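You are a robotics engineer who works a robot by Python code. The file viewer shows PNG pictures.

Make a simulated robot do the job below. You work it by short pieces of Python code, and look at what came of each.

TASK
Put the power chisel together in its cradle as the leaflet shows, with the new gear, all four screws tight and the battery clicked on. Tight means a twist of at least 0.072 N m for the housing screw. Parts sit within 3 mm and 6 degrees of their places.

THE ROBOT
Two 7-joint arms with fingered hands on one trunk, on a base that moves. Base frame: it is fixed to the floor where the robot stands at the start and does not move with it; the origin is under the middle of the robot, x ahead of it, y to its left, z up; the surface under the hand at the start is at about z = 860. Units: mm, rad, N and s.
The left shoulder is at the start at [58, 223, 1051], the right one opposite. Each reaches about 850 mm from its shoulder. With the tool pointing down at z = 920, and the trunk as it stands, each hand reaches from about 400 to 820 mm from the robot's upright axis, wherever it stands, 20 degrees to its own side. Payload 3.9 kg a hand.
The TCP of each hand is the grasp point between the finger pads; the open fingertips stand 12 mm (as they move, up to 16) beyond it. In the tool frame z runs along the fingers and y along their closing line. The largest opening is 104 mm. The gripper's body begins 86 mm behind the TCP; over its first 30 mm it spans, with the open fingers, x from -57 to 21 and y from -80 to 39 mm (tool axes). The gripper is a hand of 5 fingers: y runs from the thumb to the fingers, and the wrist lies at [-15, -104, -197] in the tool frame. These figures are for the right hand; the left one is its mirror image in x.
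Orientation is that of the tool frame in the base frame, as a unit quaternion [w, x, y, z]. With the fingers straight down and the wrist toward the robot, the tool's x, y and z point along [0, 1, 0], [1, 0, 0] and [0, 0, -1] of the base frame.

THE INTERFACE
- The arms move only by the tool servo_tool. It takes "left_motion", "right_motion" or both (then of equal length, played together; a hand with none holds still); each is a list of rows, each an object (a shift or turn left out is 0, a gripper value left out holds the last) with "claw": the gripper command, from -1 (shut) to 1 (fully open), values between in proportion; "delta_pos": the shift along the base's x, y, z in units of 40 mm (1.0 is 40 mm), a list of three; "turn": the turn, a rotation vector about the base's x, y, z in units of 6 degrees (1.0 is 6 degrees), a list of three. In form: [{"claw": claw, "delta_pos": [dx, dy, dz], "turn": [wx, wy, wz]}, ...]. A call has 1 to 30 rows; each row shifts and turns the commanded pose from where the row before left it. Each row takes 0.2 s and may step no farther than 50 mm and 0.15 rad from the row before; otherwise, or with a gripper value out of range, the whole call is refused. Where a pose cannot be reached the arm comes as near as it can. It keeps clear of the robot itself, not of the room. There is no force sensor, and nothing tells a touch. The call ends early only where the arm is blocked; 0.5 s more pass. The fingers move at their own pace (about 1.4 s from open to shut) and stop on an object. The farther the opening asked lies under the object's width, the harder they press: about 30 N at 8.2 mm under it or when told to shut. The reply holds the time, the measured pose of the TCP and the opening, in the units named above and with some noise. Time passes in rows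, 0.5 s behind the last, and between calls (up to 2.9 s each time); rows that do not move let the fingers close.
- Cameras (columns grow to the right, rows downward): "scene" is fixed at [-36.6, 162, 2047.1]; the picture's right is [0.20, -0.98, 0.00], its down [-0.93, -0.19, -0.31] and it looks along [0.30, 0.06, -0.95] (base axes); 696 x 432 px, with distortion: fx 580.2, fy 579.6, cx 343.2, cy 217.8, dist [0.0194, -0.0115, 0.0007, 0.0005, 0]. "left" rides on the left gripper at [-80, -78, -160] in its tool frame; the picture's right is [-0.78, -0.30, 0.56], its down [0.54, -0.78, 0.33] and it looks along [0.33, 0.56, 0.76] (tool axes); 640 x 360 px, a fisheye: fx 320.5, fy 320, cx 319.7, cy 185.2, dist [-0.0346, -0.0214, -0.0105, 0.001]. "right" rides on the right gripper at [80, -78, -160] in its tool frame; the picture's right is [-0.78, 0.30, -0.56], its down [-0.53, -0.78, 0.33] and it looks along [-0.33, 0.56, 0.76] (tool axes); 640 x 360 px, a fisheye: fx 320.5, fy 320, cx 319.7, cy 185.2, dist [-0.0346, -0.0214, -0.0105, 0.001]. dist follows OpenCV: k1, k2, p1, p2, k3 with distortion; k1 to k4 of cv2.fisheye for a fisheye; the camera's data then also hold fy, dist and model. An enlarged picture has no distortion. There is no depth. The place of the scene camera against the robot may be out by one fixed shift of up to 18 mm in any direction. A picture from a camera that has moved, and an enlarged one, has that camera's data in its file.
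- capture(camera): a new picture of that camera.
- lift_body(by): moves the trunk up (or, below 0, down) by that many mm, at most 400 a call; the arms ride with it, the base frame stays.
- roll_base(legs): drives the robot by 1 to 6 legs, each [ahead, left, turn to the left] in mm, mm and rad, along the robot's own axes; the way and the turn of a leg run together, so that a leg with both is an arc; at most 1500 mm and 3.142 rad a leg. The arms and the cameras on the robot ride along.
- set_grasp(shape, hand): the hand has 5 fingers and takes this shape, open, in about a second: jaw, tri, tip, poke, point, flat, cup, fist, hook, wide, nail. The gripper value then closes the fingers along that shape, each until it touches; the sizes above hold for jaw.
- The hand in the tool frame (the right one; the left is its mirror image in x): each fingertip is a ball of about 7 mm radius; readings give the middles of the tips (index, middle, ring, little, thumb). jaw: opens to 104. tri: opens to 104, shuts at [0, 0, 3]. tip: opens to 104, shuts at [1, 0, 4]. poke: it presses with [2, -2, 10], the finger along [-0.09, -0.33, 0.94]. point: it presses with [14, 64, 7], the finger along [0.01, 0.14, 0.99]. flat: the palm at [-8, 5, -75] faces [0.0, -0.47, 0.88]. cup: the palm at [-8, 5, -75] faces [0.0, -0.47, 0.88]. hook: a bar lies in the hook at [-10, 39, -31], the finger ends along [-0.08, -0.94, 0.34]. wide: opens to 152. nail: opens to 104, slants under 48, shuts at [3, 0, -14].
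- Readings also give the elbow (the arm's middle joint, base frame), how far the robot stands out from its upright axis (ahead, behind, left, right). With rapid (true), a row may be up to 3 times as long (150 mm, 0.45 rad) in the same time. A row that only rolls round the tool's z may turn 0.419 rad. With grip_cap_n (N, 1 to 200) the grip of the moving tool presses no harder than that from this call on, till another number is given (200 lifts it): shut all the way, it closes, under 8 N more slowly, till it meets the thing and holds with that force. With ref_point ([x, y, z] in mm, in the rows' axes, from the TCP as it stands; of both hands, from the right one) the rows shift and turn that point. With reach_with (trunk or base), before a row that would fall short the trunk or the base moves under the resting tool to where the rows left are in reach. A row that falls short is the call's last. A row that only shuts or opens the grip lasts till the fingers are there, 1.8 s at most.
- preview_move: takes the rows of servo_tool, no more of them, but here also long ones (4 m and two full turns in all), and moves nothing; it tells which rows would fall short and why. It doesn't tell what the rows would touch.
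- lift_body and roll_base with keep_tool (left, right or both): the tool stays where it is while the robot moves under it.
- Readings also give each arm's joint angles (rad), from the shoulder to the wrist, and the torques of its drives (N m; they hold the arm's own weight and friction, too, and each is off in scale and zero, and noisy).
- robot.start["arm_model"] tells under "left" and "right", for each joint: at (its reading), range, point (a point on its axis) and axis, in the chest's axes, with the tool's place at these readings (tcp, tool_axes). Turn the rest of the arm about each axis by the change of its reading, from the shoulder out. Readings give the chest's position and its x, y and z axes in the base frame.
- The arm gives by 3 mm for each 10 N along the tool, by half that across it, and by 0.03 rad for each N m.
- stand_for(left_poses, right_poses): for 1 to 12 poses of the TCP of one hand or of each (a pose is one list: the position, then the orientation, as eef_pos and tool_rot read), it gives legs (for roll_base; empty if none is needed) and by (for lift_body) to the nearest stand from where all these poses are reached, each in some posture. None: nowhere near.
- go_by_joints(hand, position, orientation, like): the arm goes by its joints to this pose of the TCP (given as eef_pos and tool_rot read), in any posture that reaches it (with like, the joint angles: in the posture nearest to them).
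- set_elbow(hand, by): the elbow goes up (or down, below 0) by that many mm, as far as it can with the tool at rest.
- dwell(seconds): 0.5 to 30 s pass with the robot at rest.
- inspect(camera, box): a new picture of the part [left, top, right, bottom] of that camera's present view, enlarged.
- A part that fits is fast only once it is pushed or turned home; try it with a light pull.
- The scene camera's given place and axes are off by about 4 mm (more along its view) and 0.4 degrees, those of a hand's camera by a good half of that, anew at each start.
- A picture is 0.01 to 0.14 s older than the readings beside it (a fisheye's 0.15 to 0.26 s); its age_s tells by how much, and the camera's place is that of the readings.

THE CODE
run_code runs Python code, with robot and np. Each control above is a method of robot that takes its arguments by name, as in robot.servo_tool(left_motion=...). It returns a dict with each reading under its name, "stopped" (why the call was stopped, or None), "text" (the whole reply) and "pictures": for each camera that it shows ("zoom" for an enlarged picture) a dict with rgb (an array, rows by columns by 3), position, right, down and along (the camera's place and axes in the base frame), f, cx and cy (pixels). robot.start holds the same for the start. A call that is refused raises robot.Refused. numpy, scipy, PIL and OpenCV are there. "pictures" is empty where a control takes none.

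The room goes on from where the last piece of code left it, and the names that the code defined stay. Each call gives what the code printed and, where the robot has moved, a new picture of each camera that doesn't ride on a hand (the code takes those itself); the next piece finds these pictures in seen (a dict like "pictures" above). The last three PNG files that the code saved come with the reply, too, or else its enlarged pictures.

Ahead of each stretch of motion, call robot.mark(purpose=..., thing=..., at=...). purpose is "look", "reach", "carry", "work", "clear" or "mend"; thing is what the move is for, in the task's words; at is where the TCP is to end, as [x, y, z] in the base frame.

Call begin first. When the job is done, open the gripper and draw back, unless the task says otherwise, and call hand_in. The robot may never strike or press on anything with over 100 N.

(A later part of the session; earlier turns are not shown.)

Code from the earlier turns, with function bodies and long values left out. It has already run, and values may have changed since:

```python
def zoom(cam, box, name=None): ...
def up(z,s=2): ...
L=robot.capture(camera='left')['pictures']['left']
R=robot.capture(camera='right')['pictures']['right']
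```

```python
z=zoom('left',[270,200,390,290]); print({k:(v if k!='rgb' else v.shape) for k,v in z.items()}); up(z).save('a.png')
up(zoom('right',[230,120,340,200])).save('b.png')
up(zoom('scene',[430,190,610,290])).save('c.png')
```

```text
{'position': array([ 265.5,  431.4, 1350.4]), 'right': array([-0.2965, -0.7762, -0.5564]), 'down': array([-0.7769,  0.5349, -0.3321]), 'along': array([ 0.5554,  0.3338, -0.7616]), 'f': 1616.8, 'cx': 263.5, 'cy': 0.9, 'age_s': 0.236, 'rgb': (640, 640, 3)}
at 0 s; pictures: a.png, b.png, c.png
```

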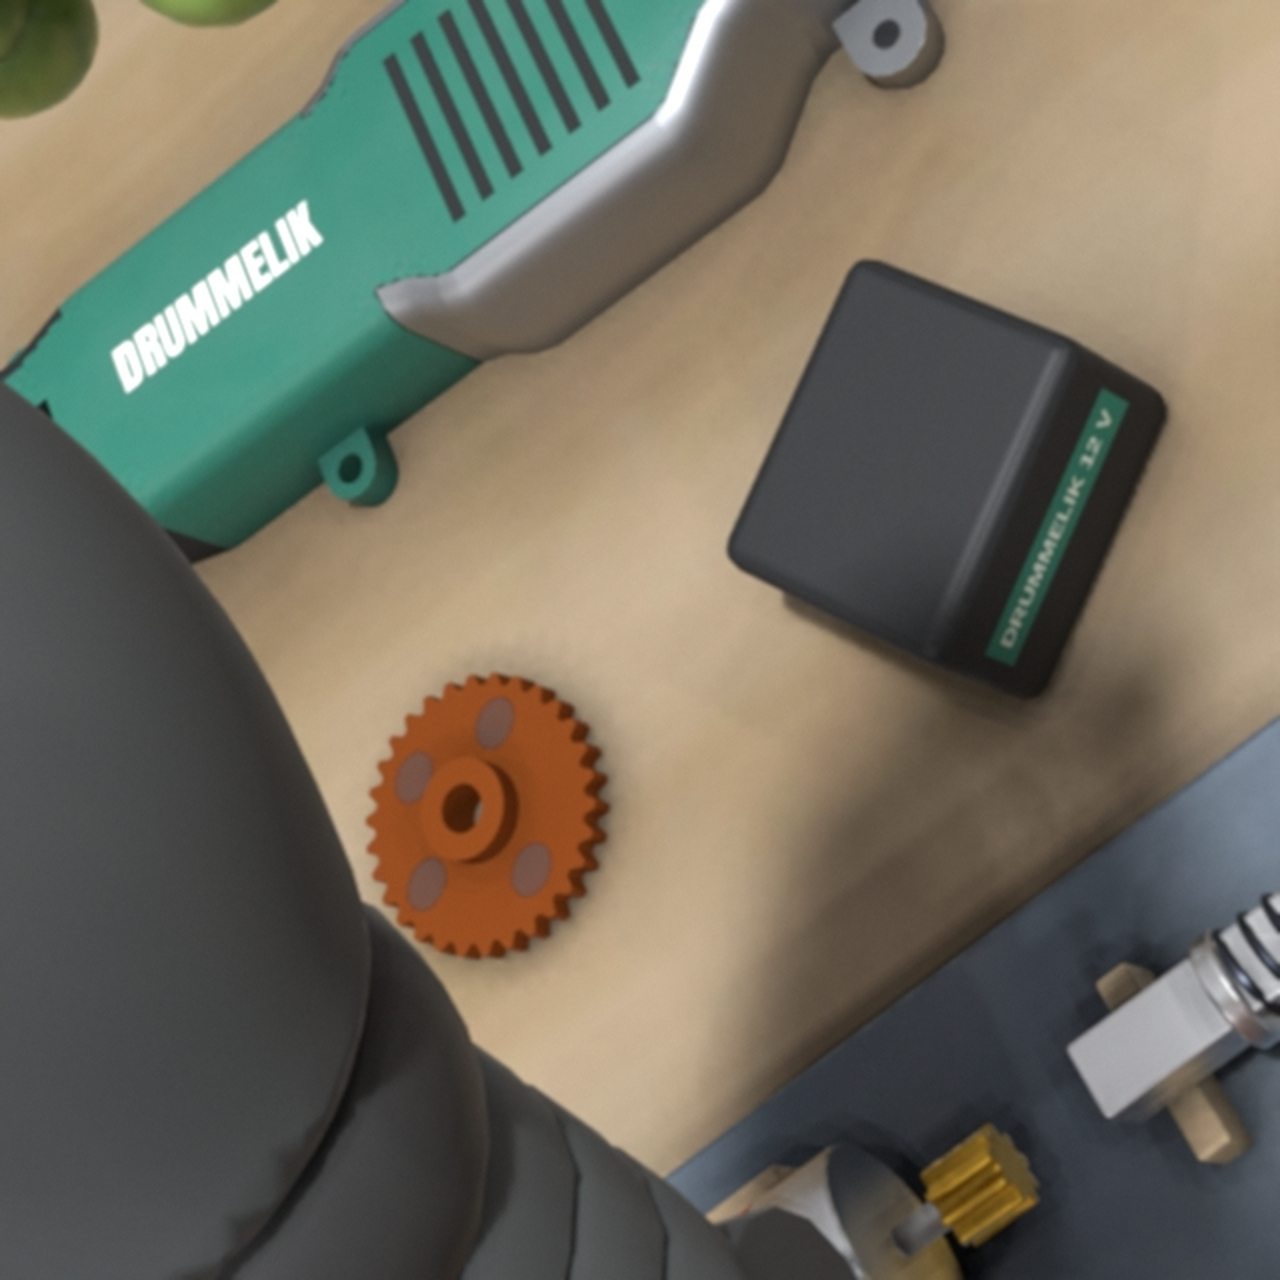

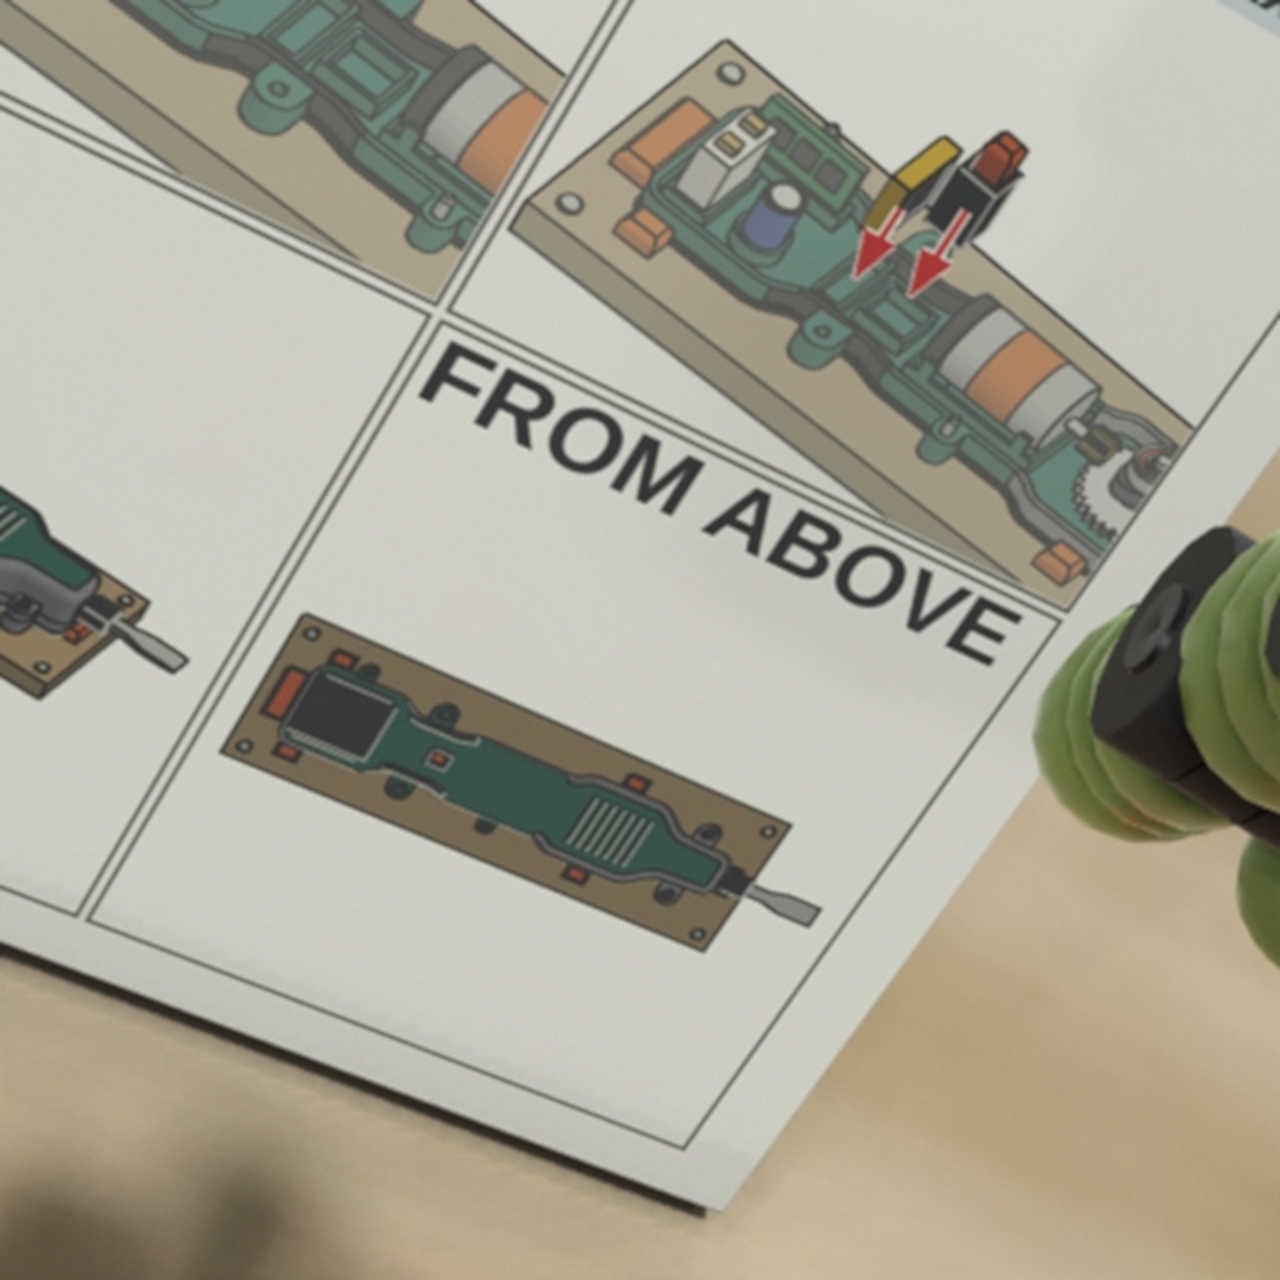

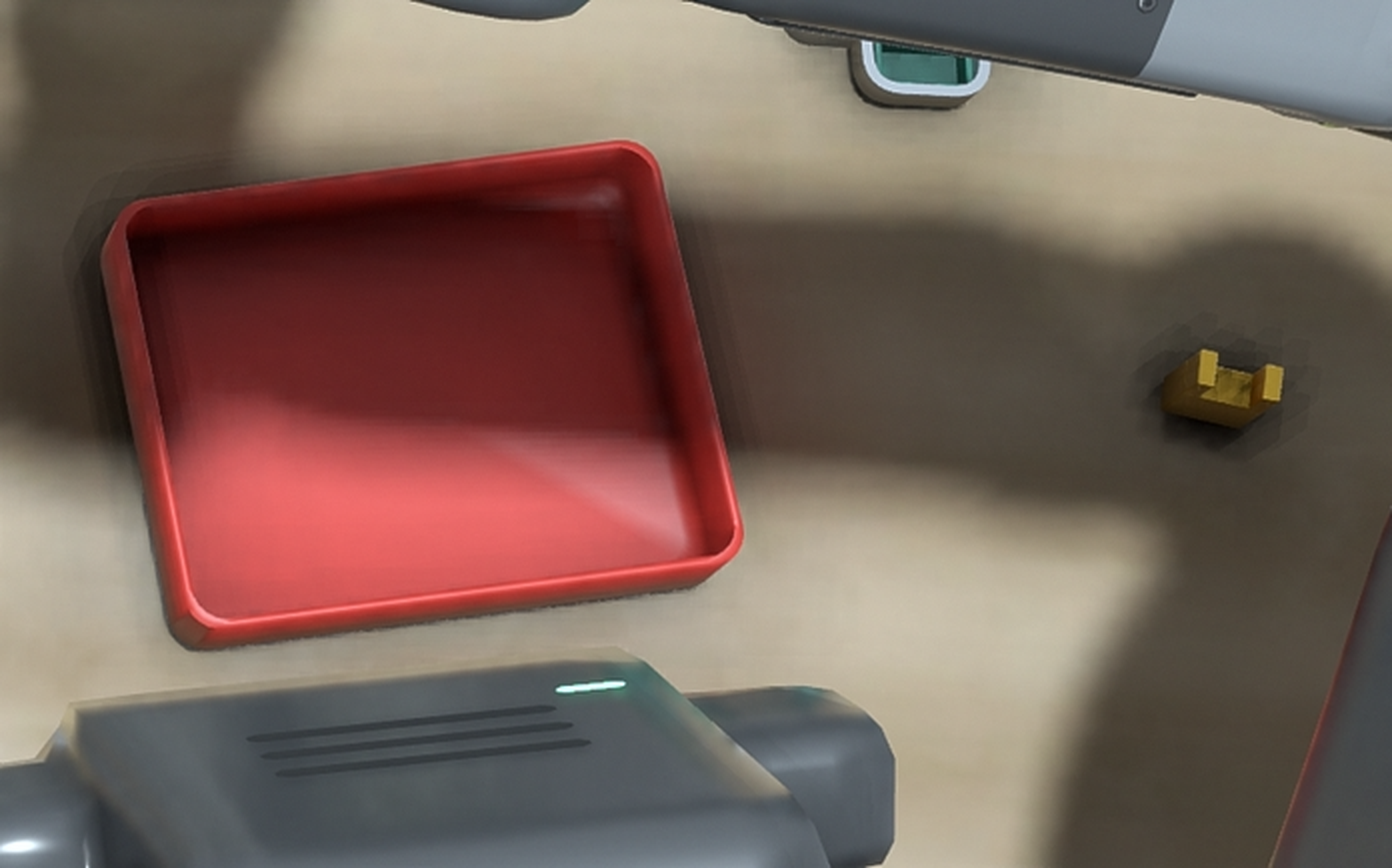

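```python
lib = r'''
import numpy as np, cv2, pickle, os
from PIL import Image, ImageDraw
from scipy.spatial.transform import Rotation as Rot
from scipy.optimize import least_squares
np.set_printoptions(precision=2, suppress=True, linewidth=160)
def camR(c):
    M=np.array([c['right'],c['down'],c['along']],float).T
    u,s,vt=np.linalg.svd(M); return u@vt
def proj(c,P):
    P=np.asarray(P,float); q=(P-c['position'])@camR(c)
    x=q[...,0]/q[...,2]; y=q[...,1]/q[...,2]
    if c.get('dist') is not None:
        k=c['dist']
        if c.get('model')=='fisheye':
            r=np.hypot(q[...,0],q[...,1]); th=np.arctan2(r,q[...,2])
            td=th*(1+k[0]*th**2+k[1]*th**4+k[2]*th**6+k[3]*th**8)
            x=q[...,0]/np.maximum(r,1e-9)*td; y=q[...,1]/np.maximum(r,1e-9)*td
        else:
            r2=x*x+y*y; g=1+k[0]*r2+k[1]*r2**2+k[4]*r2**3
            x,y=x*g+2*k[2]*x*y+k[3]*(r2+2*x*x), y*g+k[2]*(r2+2*y*y)+2*k[3]*x*y
    return np.stack([c['f']*x+c['cx'], c.get('fy',c['f'])*y+c['cy']],-1)
def ray(c,uv):
    uv=np.asarray(uv,float)
    x=(uv[...,0]-c['cx'])/c['f']; y=(uv[...,1]-c['cy'])/c.get('fy',c['f'])
    if c.get('dist') is not None:
        k=c['dist']
        if c.get('model')=='fisheye':
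            td=np.hypot(x,y); th=td.copy()
            for i in range(30): th=td/(1+k[0]*th**2+k[1]*th**4+k[2]*th**6+k[3]*th**8)
            s=np.sin(th)/np.maximum(td,1e-9); d=np.stack([x*s,y*s,np.cos(th)],-1)
            return d@camR(c).T
        x0,y0=x,y
        for i in range(20):
            r2=x*x+y*y; g=1+k[0]*r2+k[1]*r2**2+k[4]*r2**3
            x,y=(x0-(2*k[2]*x*y+k[3]*(r2+2*x*x)))/g,(y0-(k[2]*(r2+2*y*y)+2*k[3]*x*y))/g
    d=np.stack([x,y,np.ones_like(x)],-1); d/=np.linalg.norm(d,axis=-1,keepdims=True)
    return d@camR(c).T
def onz(c,uv,z):
    d=ray(c,uv); t=(z-c['position'][2])/d[...,2]
    return c['position']+d*t[...,None]
def tri(obs):
    A=np.zeros((3,3)); b=np.zeros(3); L=[]
    for c,uv in obs:
        d=ray(c,uv); M=np.eye(3)-np.outer(d,d); A+=M; b+=M@c['position']; L.append((M,c['position']))
    P=np.linalg.solve(A,b)
    return P,np.array([np.linalg.norm(M@(P-o)) for M,o in L])
def up(z,s=2):
    im=Image.fromarray(z['rgb'] if isinstance(z,dict) else z)
    return im.resize((int(im.width*s),int(im.height*s)),Image.BICUBIC)
'''
open('lib.py','w').write(lib); exec(lib)
r=robot.capture(camera='scene'); print(r.keys(), r['text'])
S0=r['pictures']['scene']; print({k:(v if k!='rgb' else v.shape) for k,v in S0.items()})
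pts={'crTL':(238,232),'crTR':(406,240),'crBR':(404,294),'crBL':(232,284),'guide1':(371,213),'guide2':(589,234),'lowshell_back':(543,70),'lowshell_nose':(549,197),'up_back':(103,68),'up_nose':(236,86),'matTR':(338,158),'matBR':(335,219),'tableFL':(15,305),'tableBL':(75,33),'tableBR':(600,55),'tableFR':(560,335),'leafL':(292,141),'leafR':(480,140),'batt':(205,125),'gear':(253,195),'driver':(165,250),'tray':(484,235)}
for k,v in pts.items(): print(k,onz(S0,v,860))
for i in range(3):
    a=robot.capture(camera='left')['pictures']['left']; print(a['position'],a['along'])
```

```text
dict_keys(['stopped', 'text', 'taken', 'pictures']) taken
{'position': array([ -36.6,  162. , 2047.1]), 'right': array([ 0.2 , -0.98,  0.  ]), 'down': array([-0.93, -0.19, -0.31]), 'along': array([ 0.3 ,  0.06, -0.95]), 'f': 580.2, 'cx': 343.2, 'cy': 217.8, 'fy': 579.6, 'dist': array([ 0.02, -0.01,  0.  ,  0.  ,  0.  ]), 'model': 'radial', 'age_s': 0.063, 'rgb': (432, 696, 3)}
crTL [261.75 452.58 860.  ]
crTR [316.65  98.79 860.  ]
crBR [201.84  83.28 860.  ]
crBL [150.45 435.83 860.  ]
guide1 [361.01 182.86 860.  ]
guide2 [ 408.43 -278.92  860.  ]
lowshell_back [ 788.07 -143.94  860.  ]
lowshell_nose [ 475.06 -188.2   860.  ]
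up_back [585.61 863.78 860.  ]
up_nose [602.69 547.61 860.  ]
matTR [472.88 278.94 860.  ]
matBR [332.02 256.05 860.  ]
tableFL [ 19.79 857.75 860.  ]
tableBL [663.28 959.91 860.  ]
tableBR [ 855.06 -270.63  860.  ]
tableFR [ 183.7  -237.65  860.  ]
leafL [492.64 388.6  860.  ]
leafR [580.15 -24.09 860.  ]
batt [491.5  590.54 860.  ]
gear [349.7 442.2 860. ]
driver [192.42 593.01 860.  ]
tray [361.13 -61.61 860.  ]
[ 265.5  431.4 1350.4] [ 0.56  0.33 -0.76]
[ 265.5  431.4 1350.4] [ 0.56  0.33 -0.76]
[ 265.5  431.4 1350.4] [ 0.56  0.33 -0.76]
at 0 s; pictures: none, as the robot has not moved
```

```python
PICS={}
def zoom(cam, box, name=None):
    r=robot.inspect(camera=cam, box=[int(round(b)) for b in box])
    z=r['pictures']['zoom']; z['cam']=cam
    if name: PICS[name]=z
    return z
up(zoom('left',[350,230,460,340],'L0a')).save('a.png')
up(zoom('left',[420,140,540,290],'L0b')).save('b.png')
up(zoom('left',[480,240,620,360],'L0c')).save('c.png')
for k in PICS: print(k,{a:(v if a!='rgb' else v.shape) for a,v in PICS[k].items() if a in('f','cx','cy','rgb','along')})
```

```text
L0a {'along': array([ 0.56,  0.33, -0.76]), 'f': 1451.3, 'cx': -132.1, 'cy': -205.7, 'rgb': (640, 640, 3)}
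L0b {'along': array([ 0.56,  0.33, -0.76]), 'f': 1053.3, 'cx': -328.2, 'cy': 185.7, 'rgb': (640, 640, 3)}
L0c {'along': array([ 0.56,  0.33, -0.76]), 'f': 327.8, 'cx': -63.2, 'cy': -63.2, 'rgb': (640, 640, 3)}
at 0 s; pictures: a.png, b.png, c.png
```

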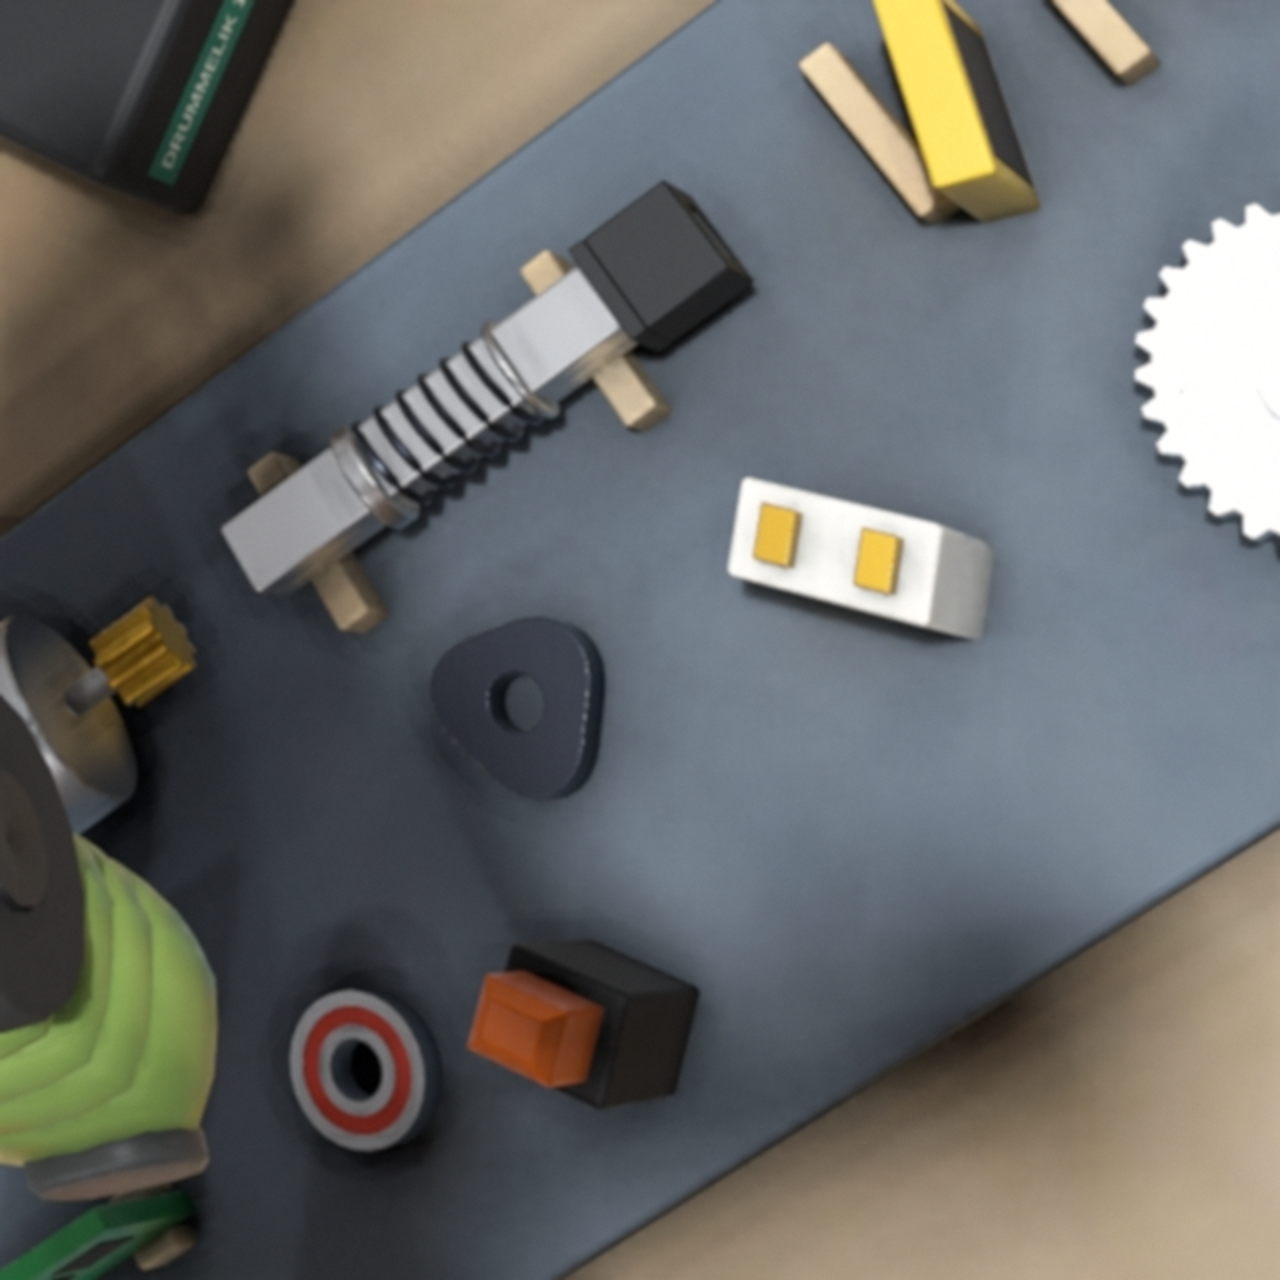

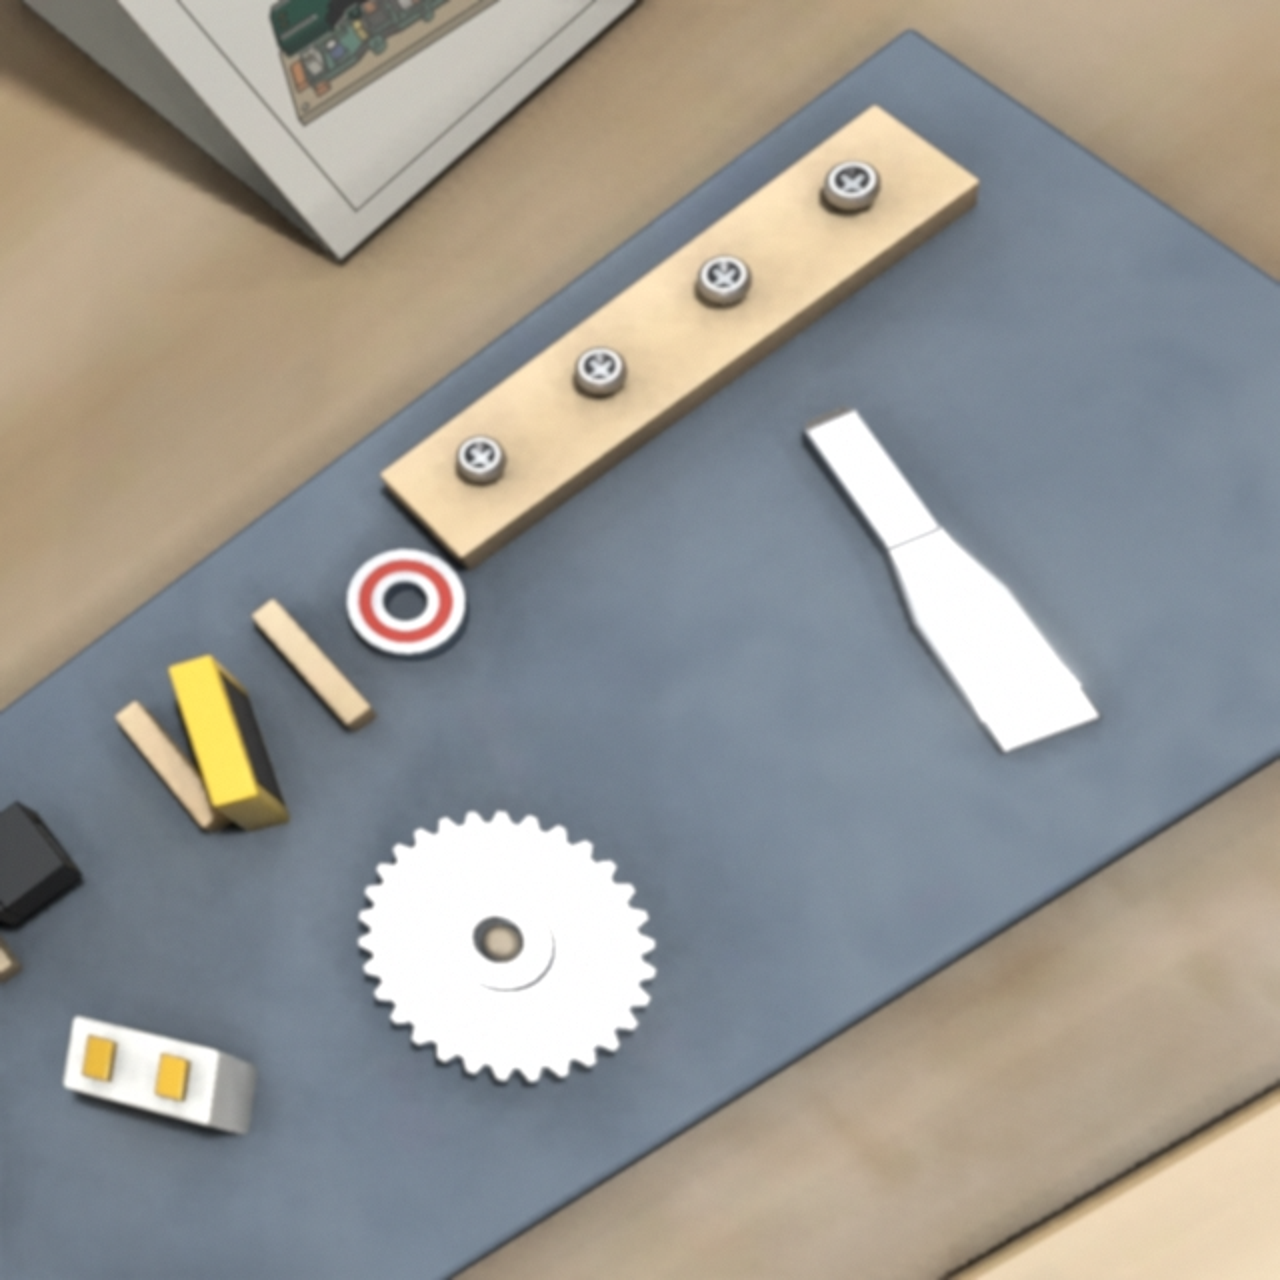

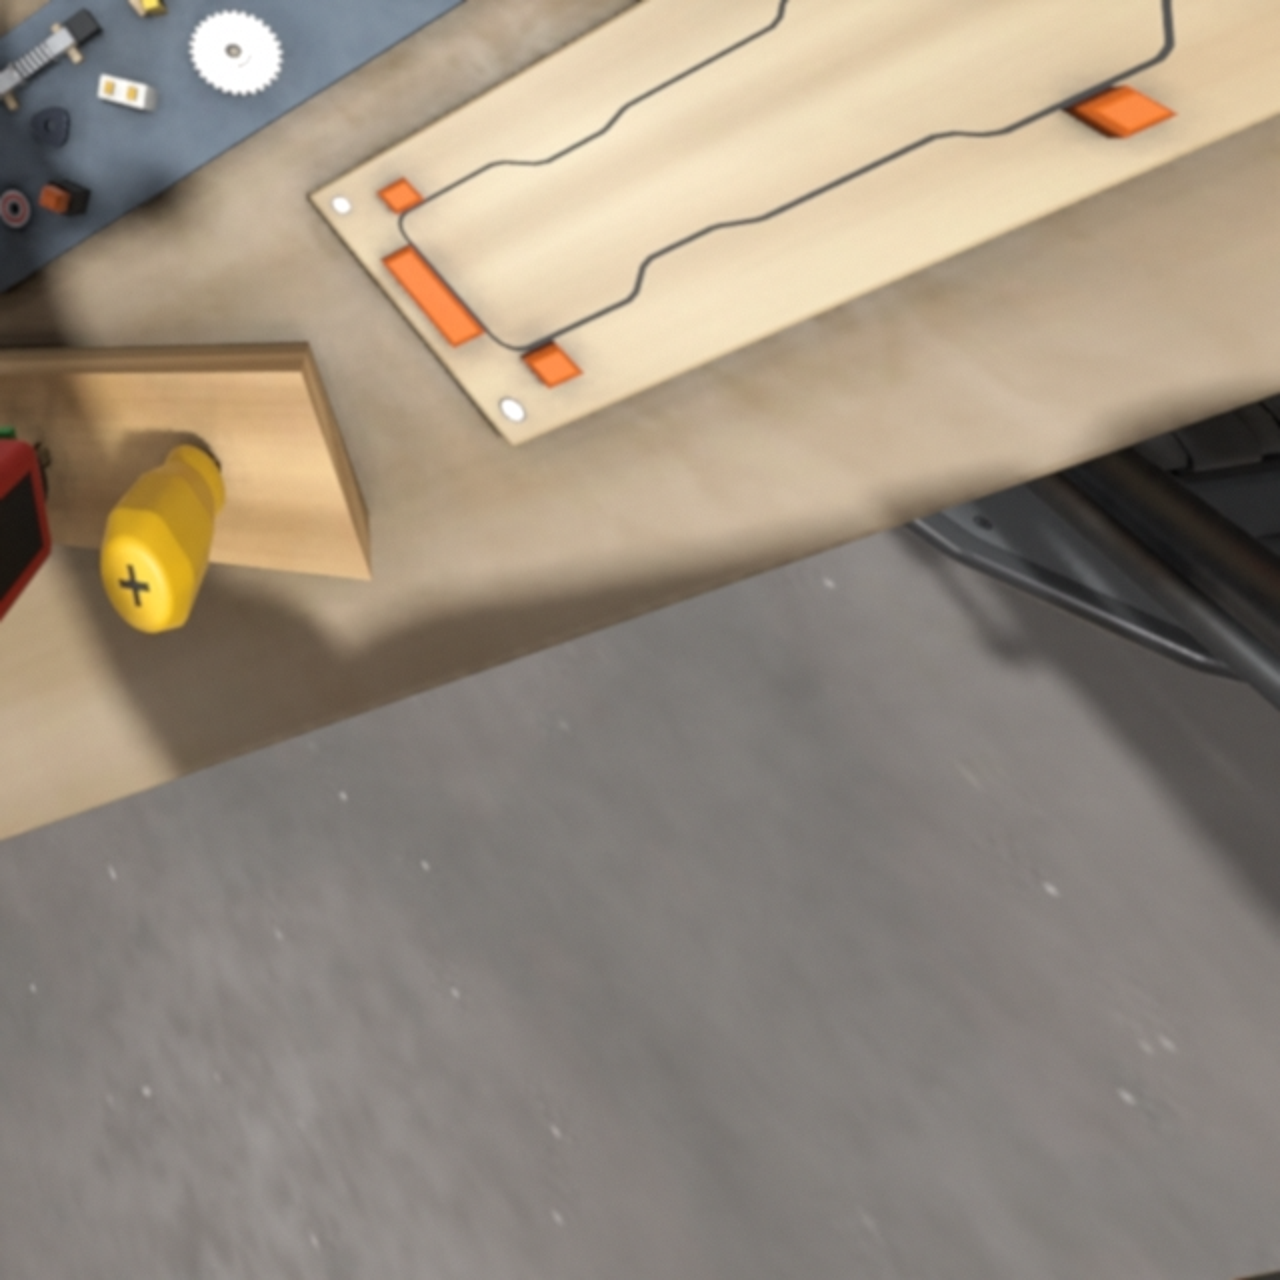

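```python
up(zoom('left',[330,330,520,360],'L0d')).save('a.png')
up(zoom('left',[420,340,500,360],'L0e')).save('b.png')
up(zoom('scene',[60,150,200,300],'S0e')).save('c.png')
for k in PICS: print(k,{a:(v if a!='rgb' else v.shape) for a,v in PICS[k].items() if a in('f','cx','cy','rgb','along')})
```

```text
L0a {'along': array([ 0.56,  0.33, -0.76]), 'f': 1451.3, 'cx': -132.1, 'cy': -205.7, 'rgb': (640, 640, 3)}
L0b {'along': array([ 0.56,  0.33, -0.76]), 'f': 1053.3, 'cx': -328.2, 'cy': 185.7, 'rgb': (640, 640, 3)}
L0c {'along': array([ 0.56,  0.33, -0.76]), 'f': 327.8, 'cx': -63.2, 'cy': -63.2, 'rgb': (640, 640, 3)}
L0d {'along': array([ 0.56,  0.33, -0.76]), 'f': 751.6, 'cx': -26.4, 'cy': -155.8, 'rgb': (640, 640, 3)}
L0e {'along': array([ 0.56,  0.33, -0.76]), 'f': 1609.5, 'cx': -579.0, 'cy': -719.3, 'rgb': (640, 640, 3)}
S0e {'along': array([ 0.3 ,  0.06, -0.95]), 'f': 1680.1, 'cx': 963.7, 'cy': 196.3, 'rgb': (434, 696, 3)}
at 0 s; pictures: a.png, b.png, c.png
```

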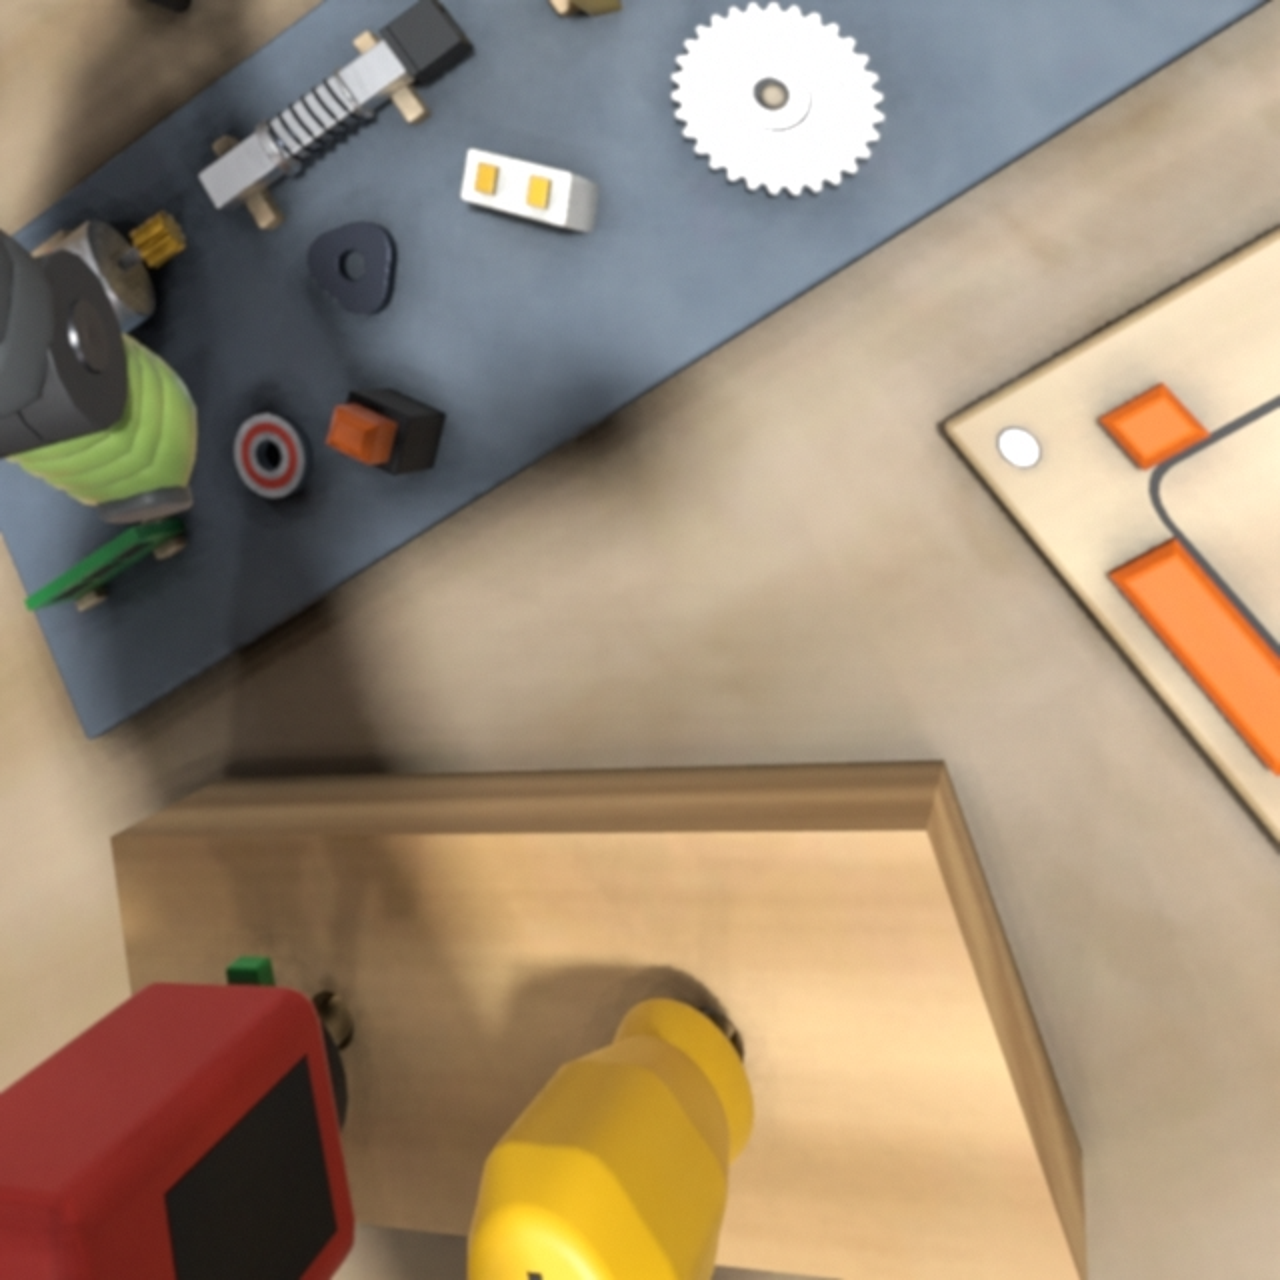

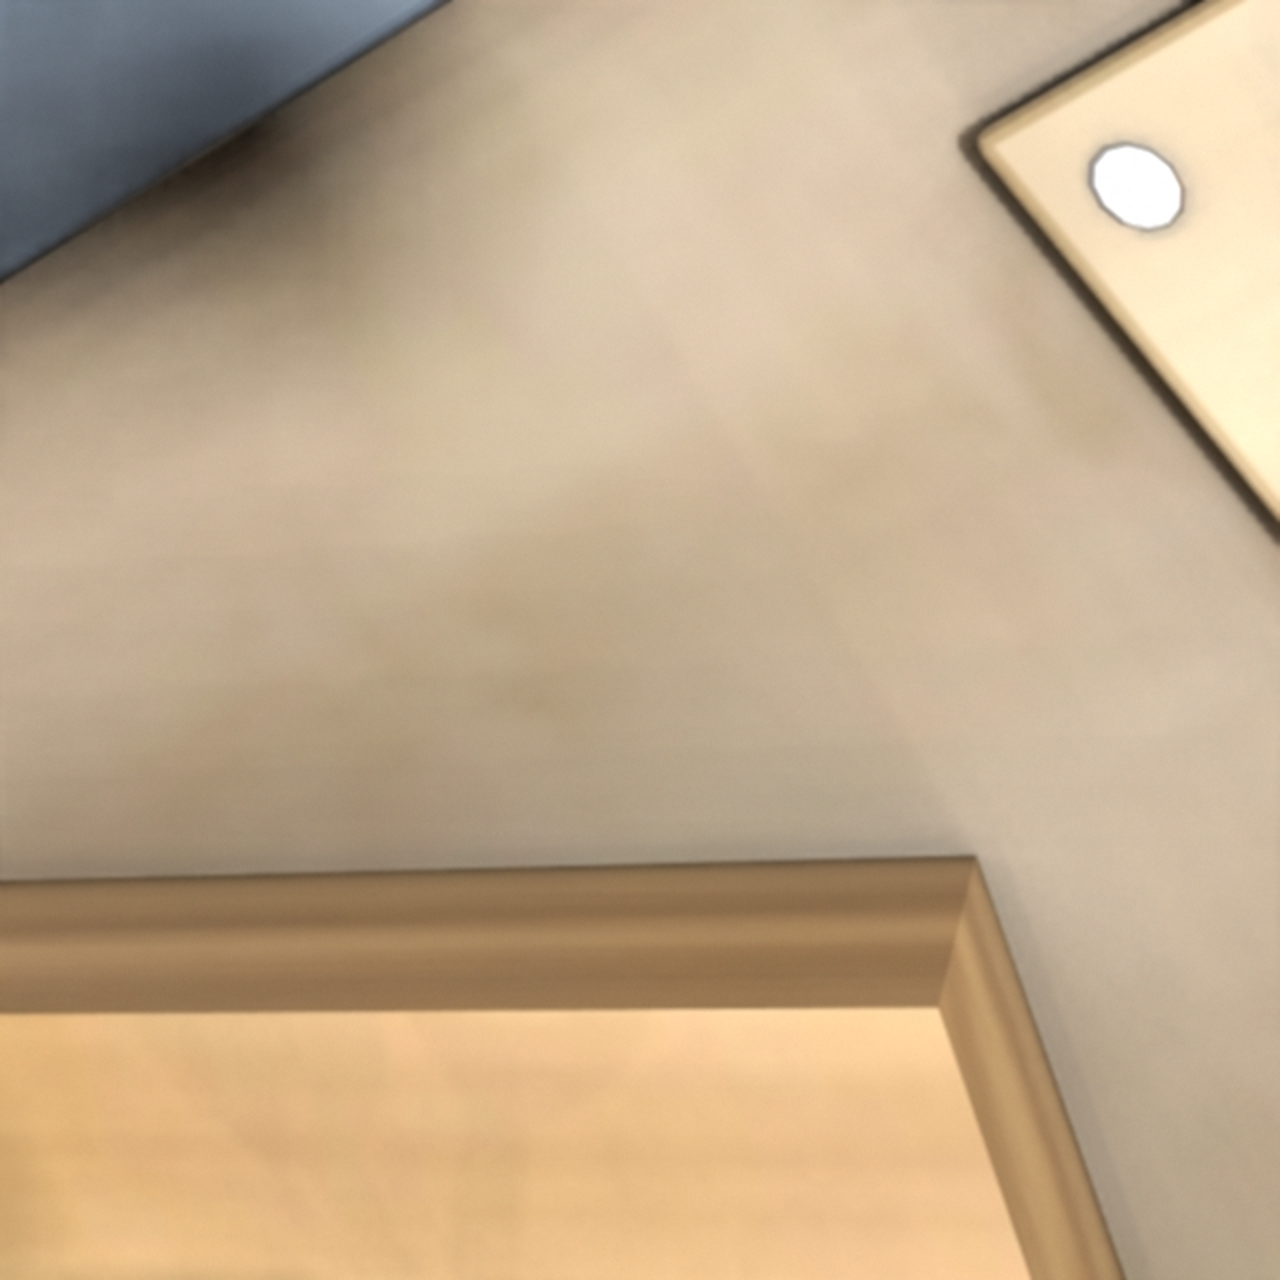

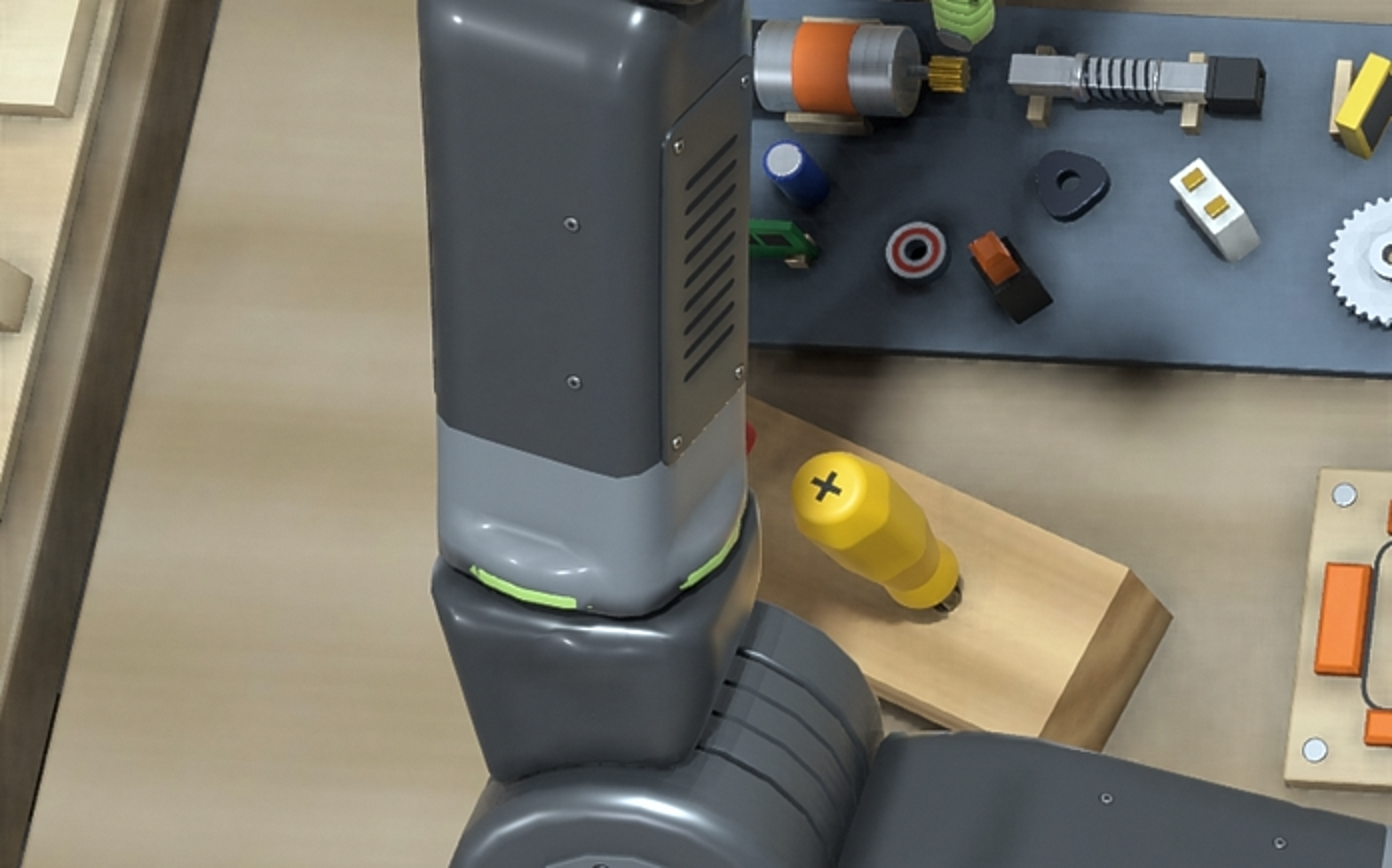

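```python
up(zoom('left',[250,345,540,360],'L0f')).save('a.png')
up(zoom('left',[200,300,560,360],'L0g')).save('b.png')
for k in ['L0f','L0g']: print(k,{a:(v if a!='rgb' else v.shape) for a,v in PICS[k].items() if a in('f','cx','cy','rgb','along')})
```

```text
L0f {'along': array([ 0.56,  0.33, -0.76]), 'f': 495.5, 'cx': 124.5, 'cy': -24.8, 'rgb': (640, 640, 3)}
L0g {'along': array([ 0.56,  0.33, -0.76]), 'f': 379.7, 'cx': 171.6, 'cy': 76.7, 'rgb': (640, 640, 3)}
at 0 s; pictures: a.png, b.png
```

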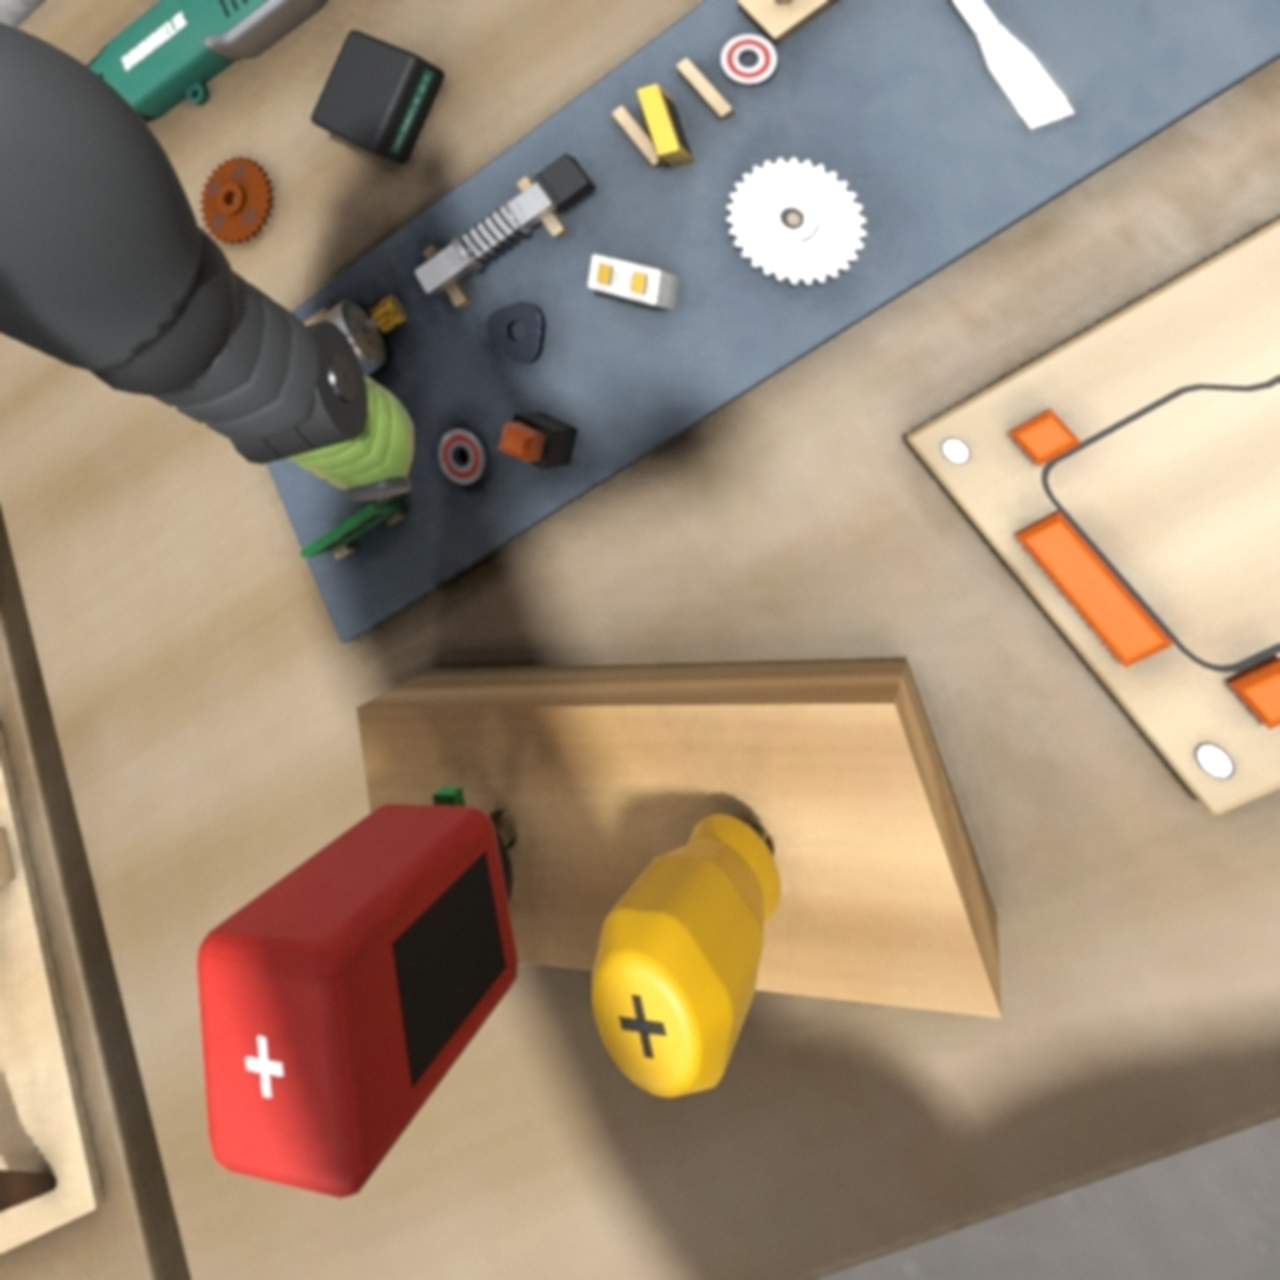

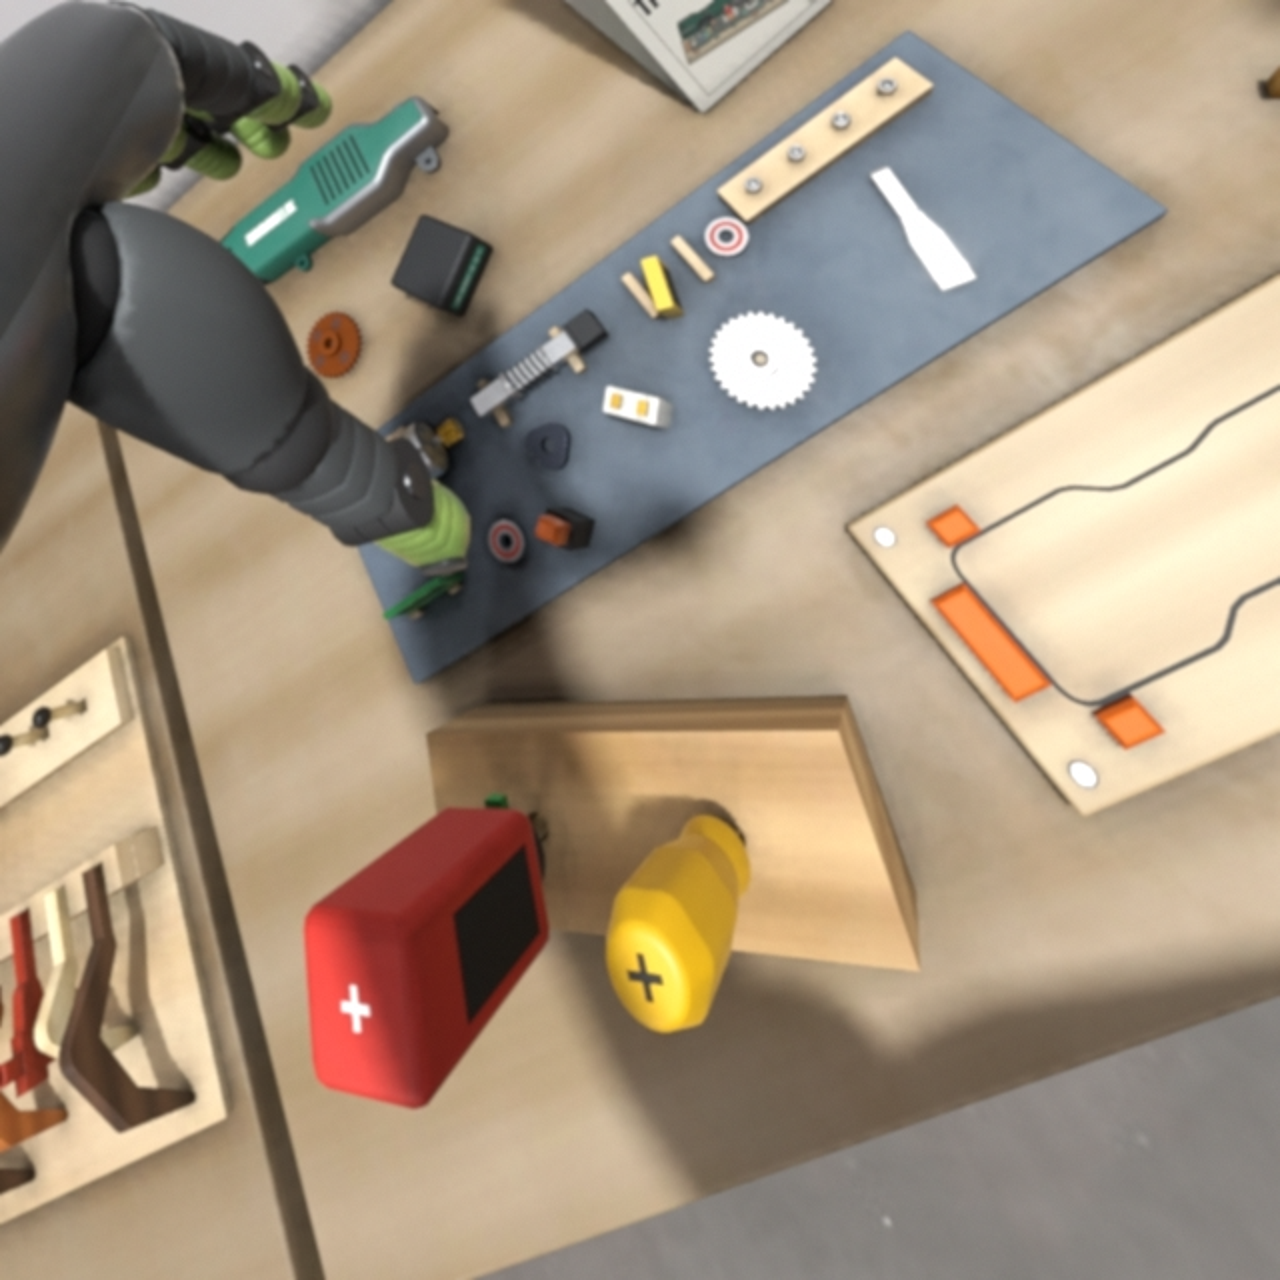

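```python
for n,b in {'Sa':[130,140,246,222],'Sb':[228,145,344,222],'Sc':[225,222,341,294],'Sd':[320,200,436,300]}.items():
    z=zoom('scene',b,n); print(n,z['f'],z['cx'],z['cy'],z['rgb'].shape)
def px(U,V,s=2): return np.array([(U+0.5)/s-0.5,(V+0.5)/s-0.5])
obs={
 'scr1':[('Sb',652,201),('L0b',480,456)],
 'scr2':[('Sb',797,207),('L0b',600,368)],
 'scr3':[('Sb',942,215),('L0b',723,277)],
 'scr4':[('Sb',1087,222),('L0b',852,181)],
 'brgB':[('Sb',499,268),('L0b',406,601)],
 'gear':[('Sb',301,552),('L0b',498,939)],
 'blkTL':[('Sb',581,155),('L0b',382,476)],
 'blkTR':[('Sb',1175,183),('L0b',875,105)],
 'matTR':[('Sb',1282,152),('L0b',909,30)],
 'bit1':[('Sb',767,690),('L0b',1004,751)],
 'bit2':[('Sb',846,713),('L0b',1099,716)],
 'brgA':[('Sa',488,563),('L0a',357,1069)],
 'cam':[('Sa',766,435),('L0a',516,703)],
 'term1':[('Sa',995,433),('L0a',775,534)],
 'term2':[('Sa',1037,483),('L0a',877,560)],
}
for k,o in obs.items():
    P,e=tri([(PICS[n],px(u,v)) for n,u,v in o]); print(k,P,e)
up(PICS['Sc']).save('a.png'); up(PICS['Sd']).save('b.png')
up(zoom('right',[10,250,140,360],'R0a')).save('c.png')
```

```text
Sa 3070.9 1168.3 411.9 (434, 696, 3)
Sb 3267.0 669.8 410.5 (434, 696, 3)
Sc 3482.8 709.0 -24.4 (434, 696, 3)
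Sd 2518.2 196.9 77.3 (434, 696, 3)
scr1 [439.14 401.07 846.51] [2.68 2.68]
scr2 [441.76 371.52 851.48] [2.62 2.62]
scr3 [444.84 342.41 854.68] [2.37 2.37]
scr4 [447.66 313.42 858.93] [2.14 2.14]
brgB [422.54 430.53 835.27] [3.54 3.54]
gear [347.4  450.51 859.75] [5.02 5.02]
blkTL [450.56 419.89 834.27] [3. 3.]
blkTR [462.14 298.9  852.11] [2.15 2.15]
matTR [478.38 280.71 839.05] [2.31 2.31]
bit1 [342.05 356.62 847.18] [4.4 4.4]
bit2 [340.78 340.48 846.63] [4.29 4.29]
brgA [305.42 613.16 902.57] [5.71 5.71]
cam [345.13 571.65 889.59] [6.23 6.23]
term1 [353.77 526.23 886.09] [5.92 5.92]
term2 [344.75 514.75 886.32] [5.85 5.85]
at 0 s; pictures: a.png, b.png, c.png
```

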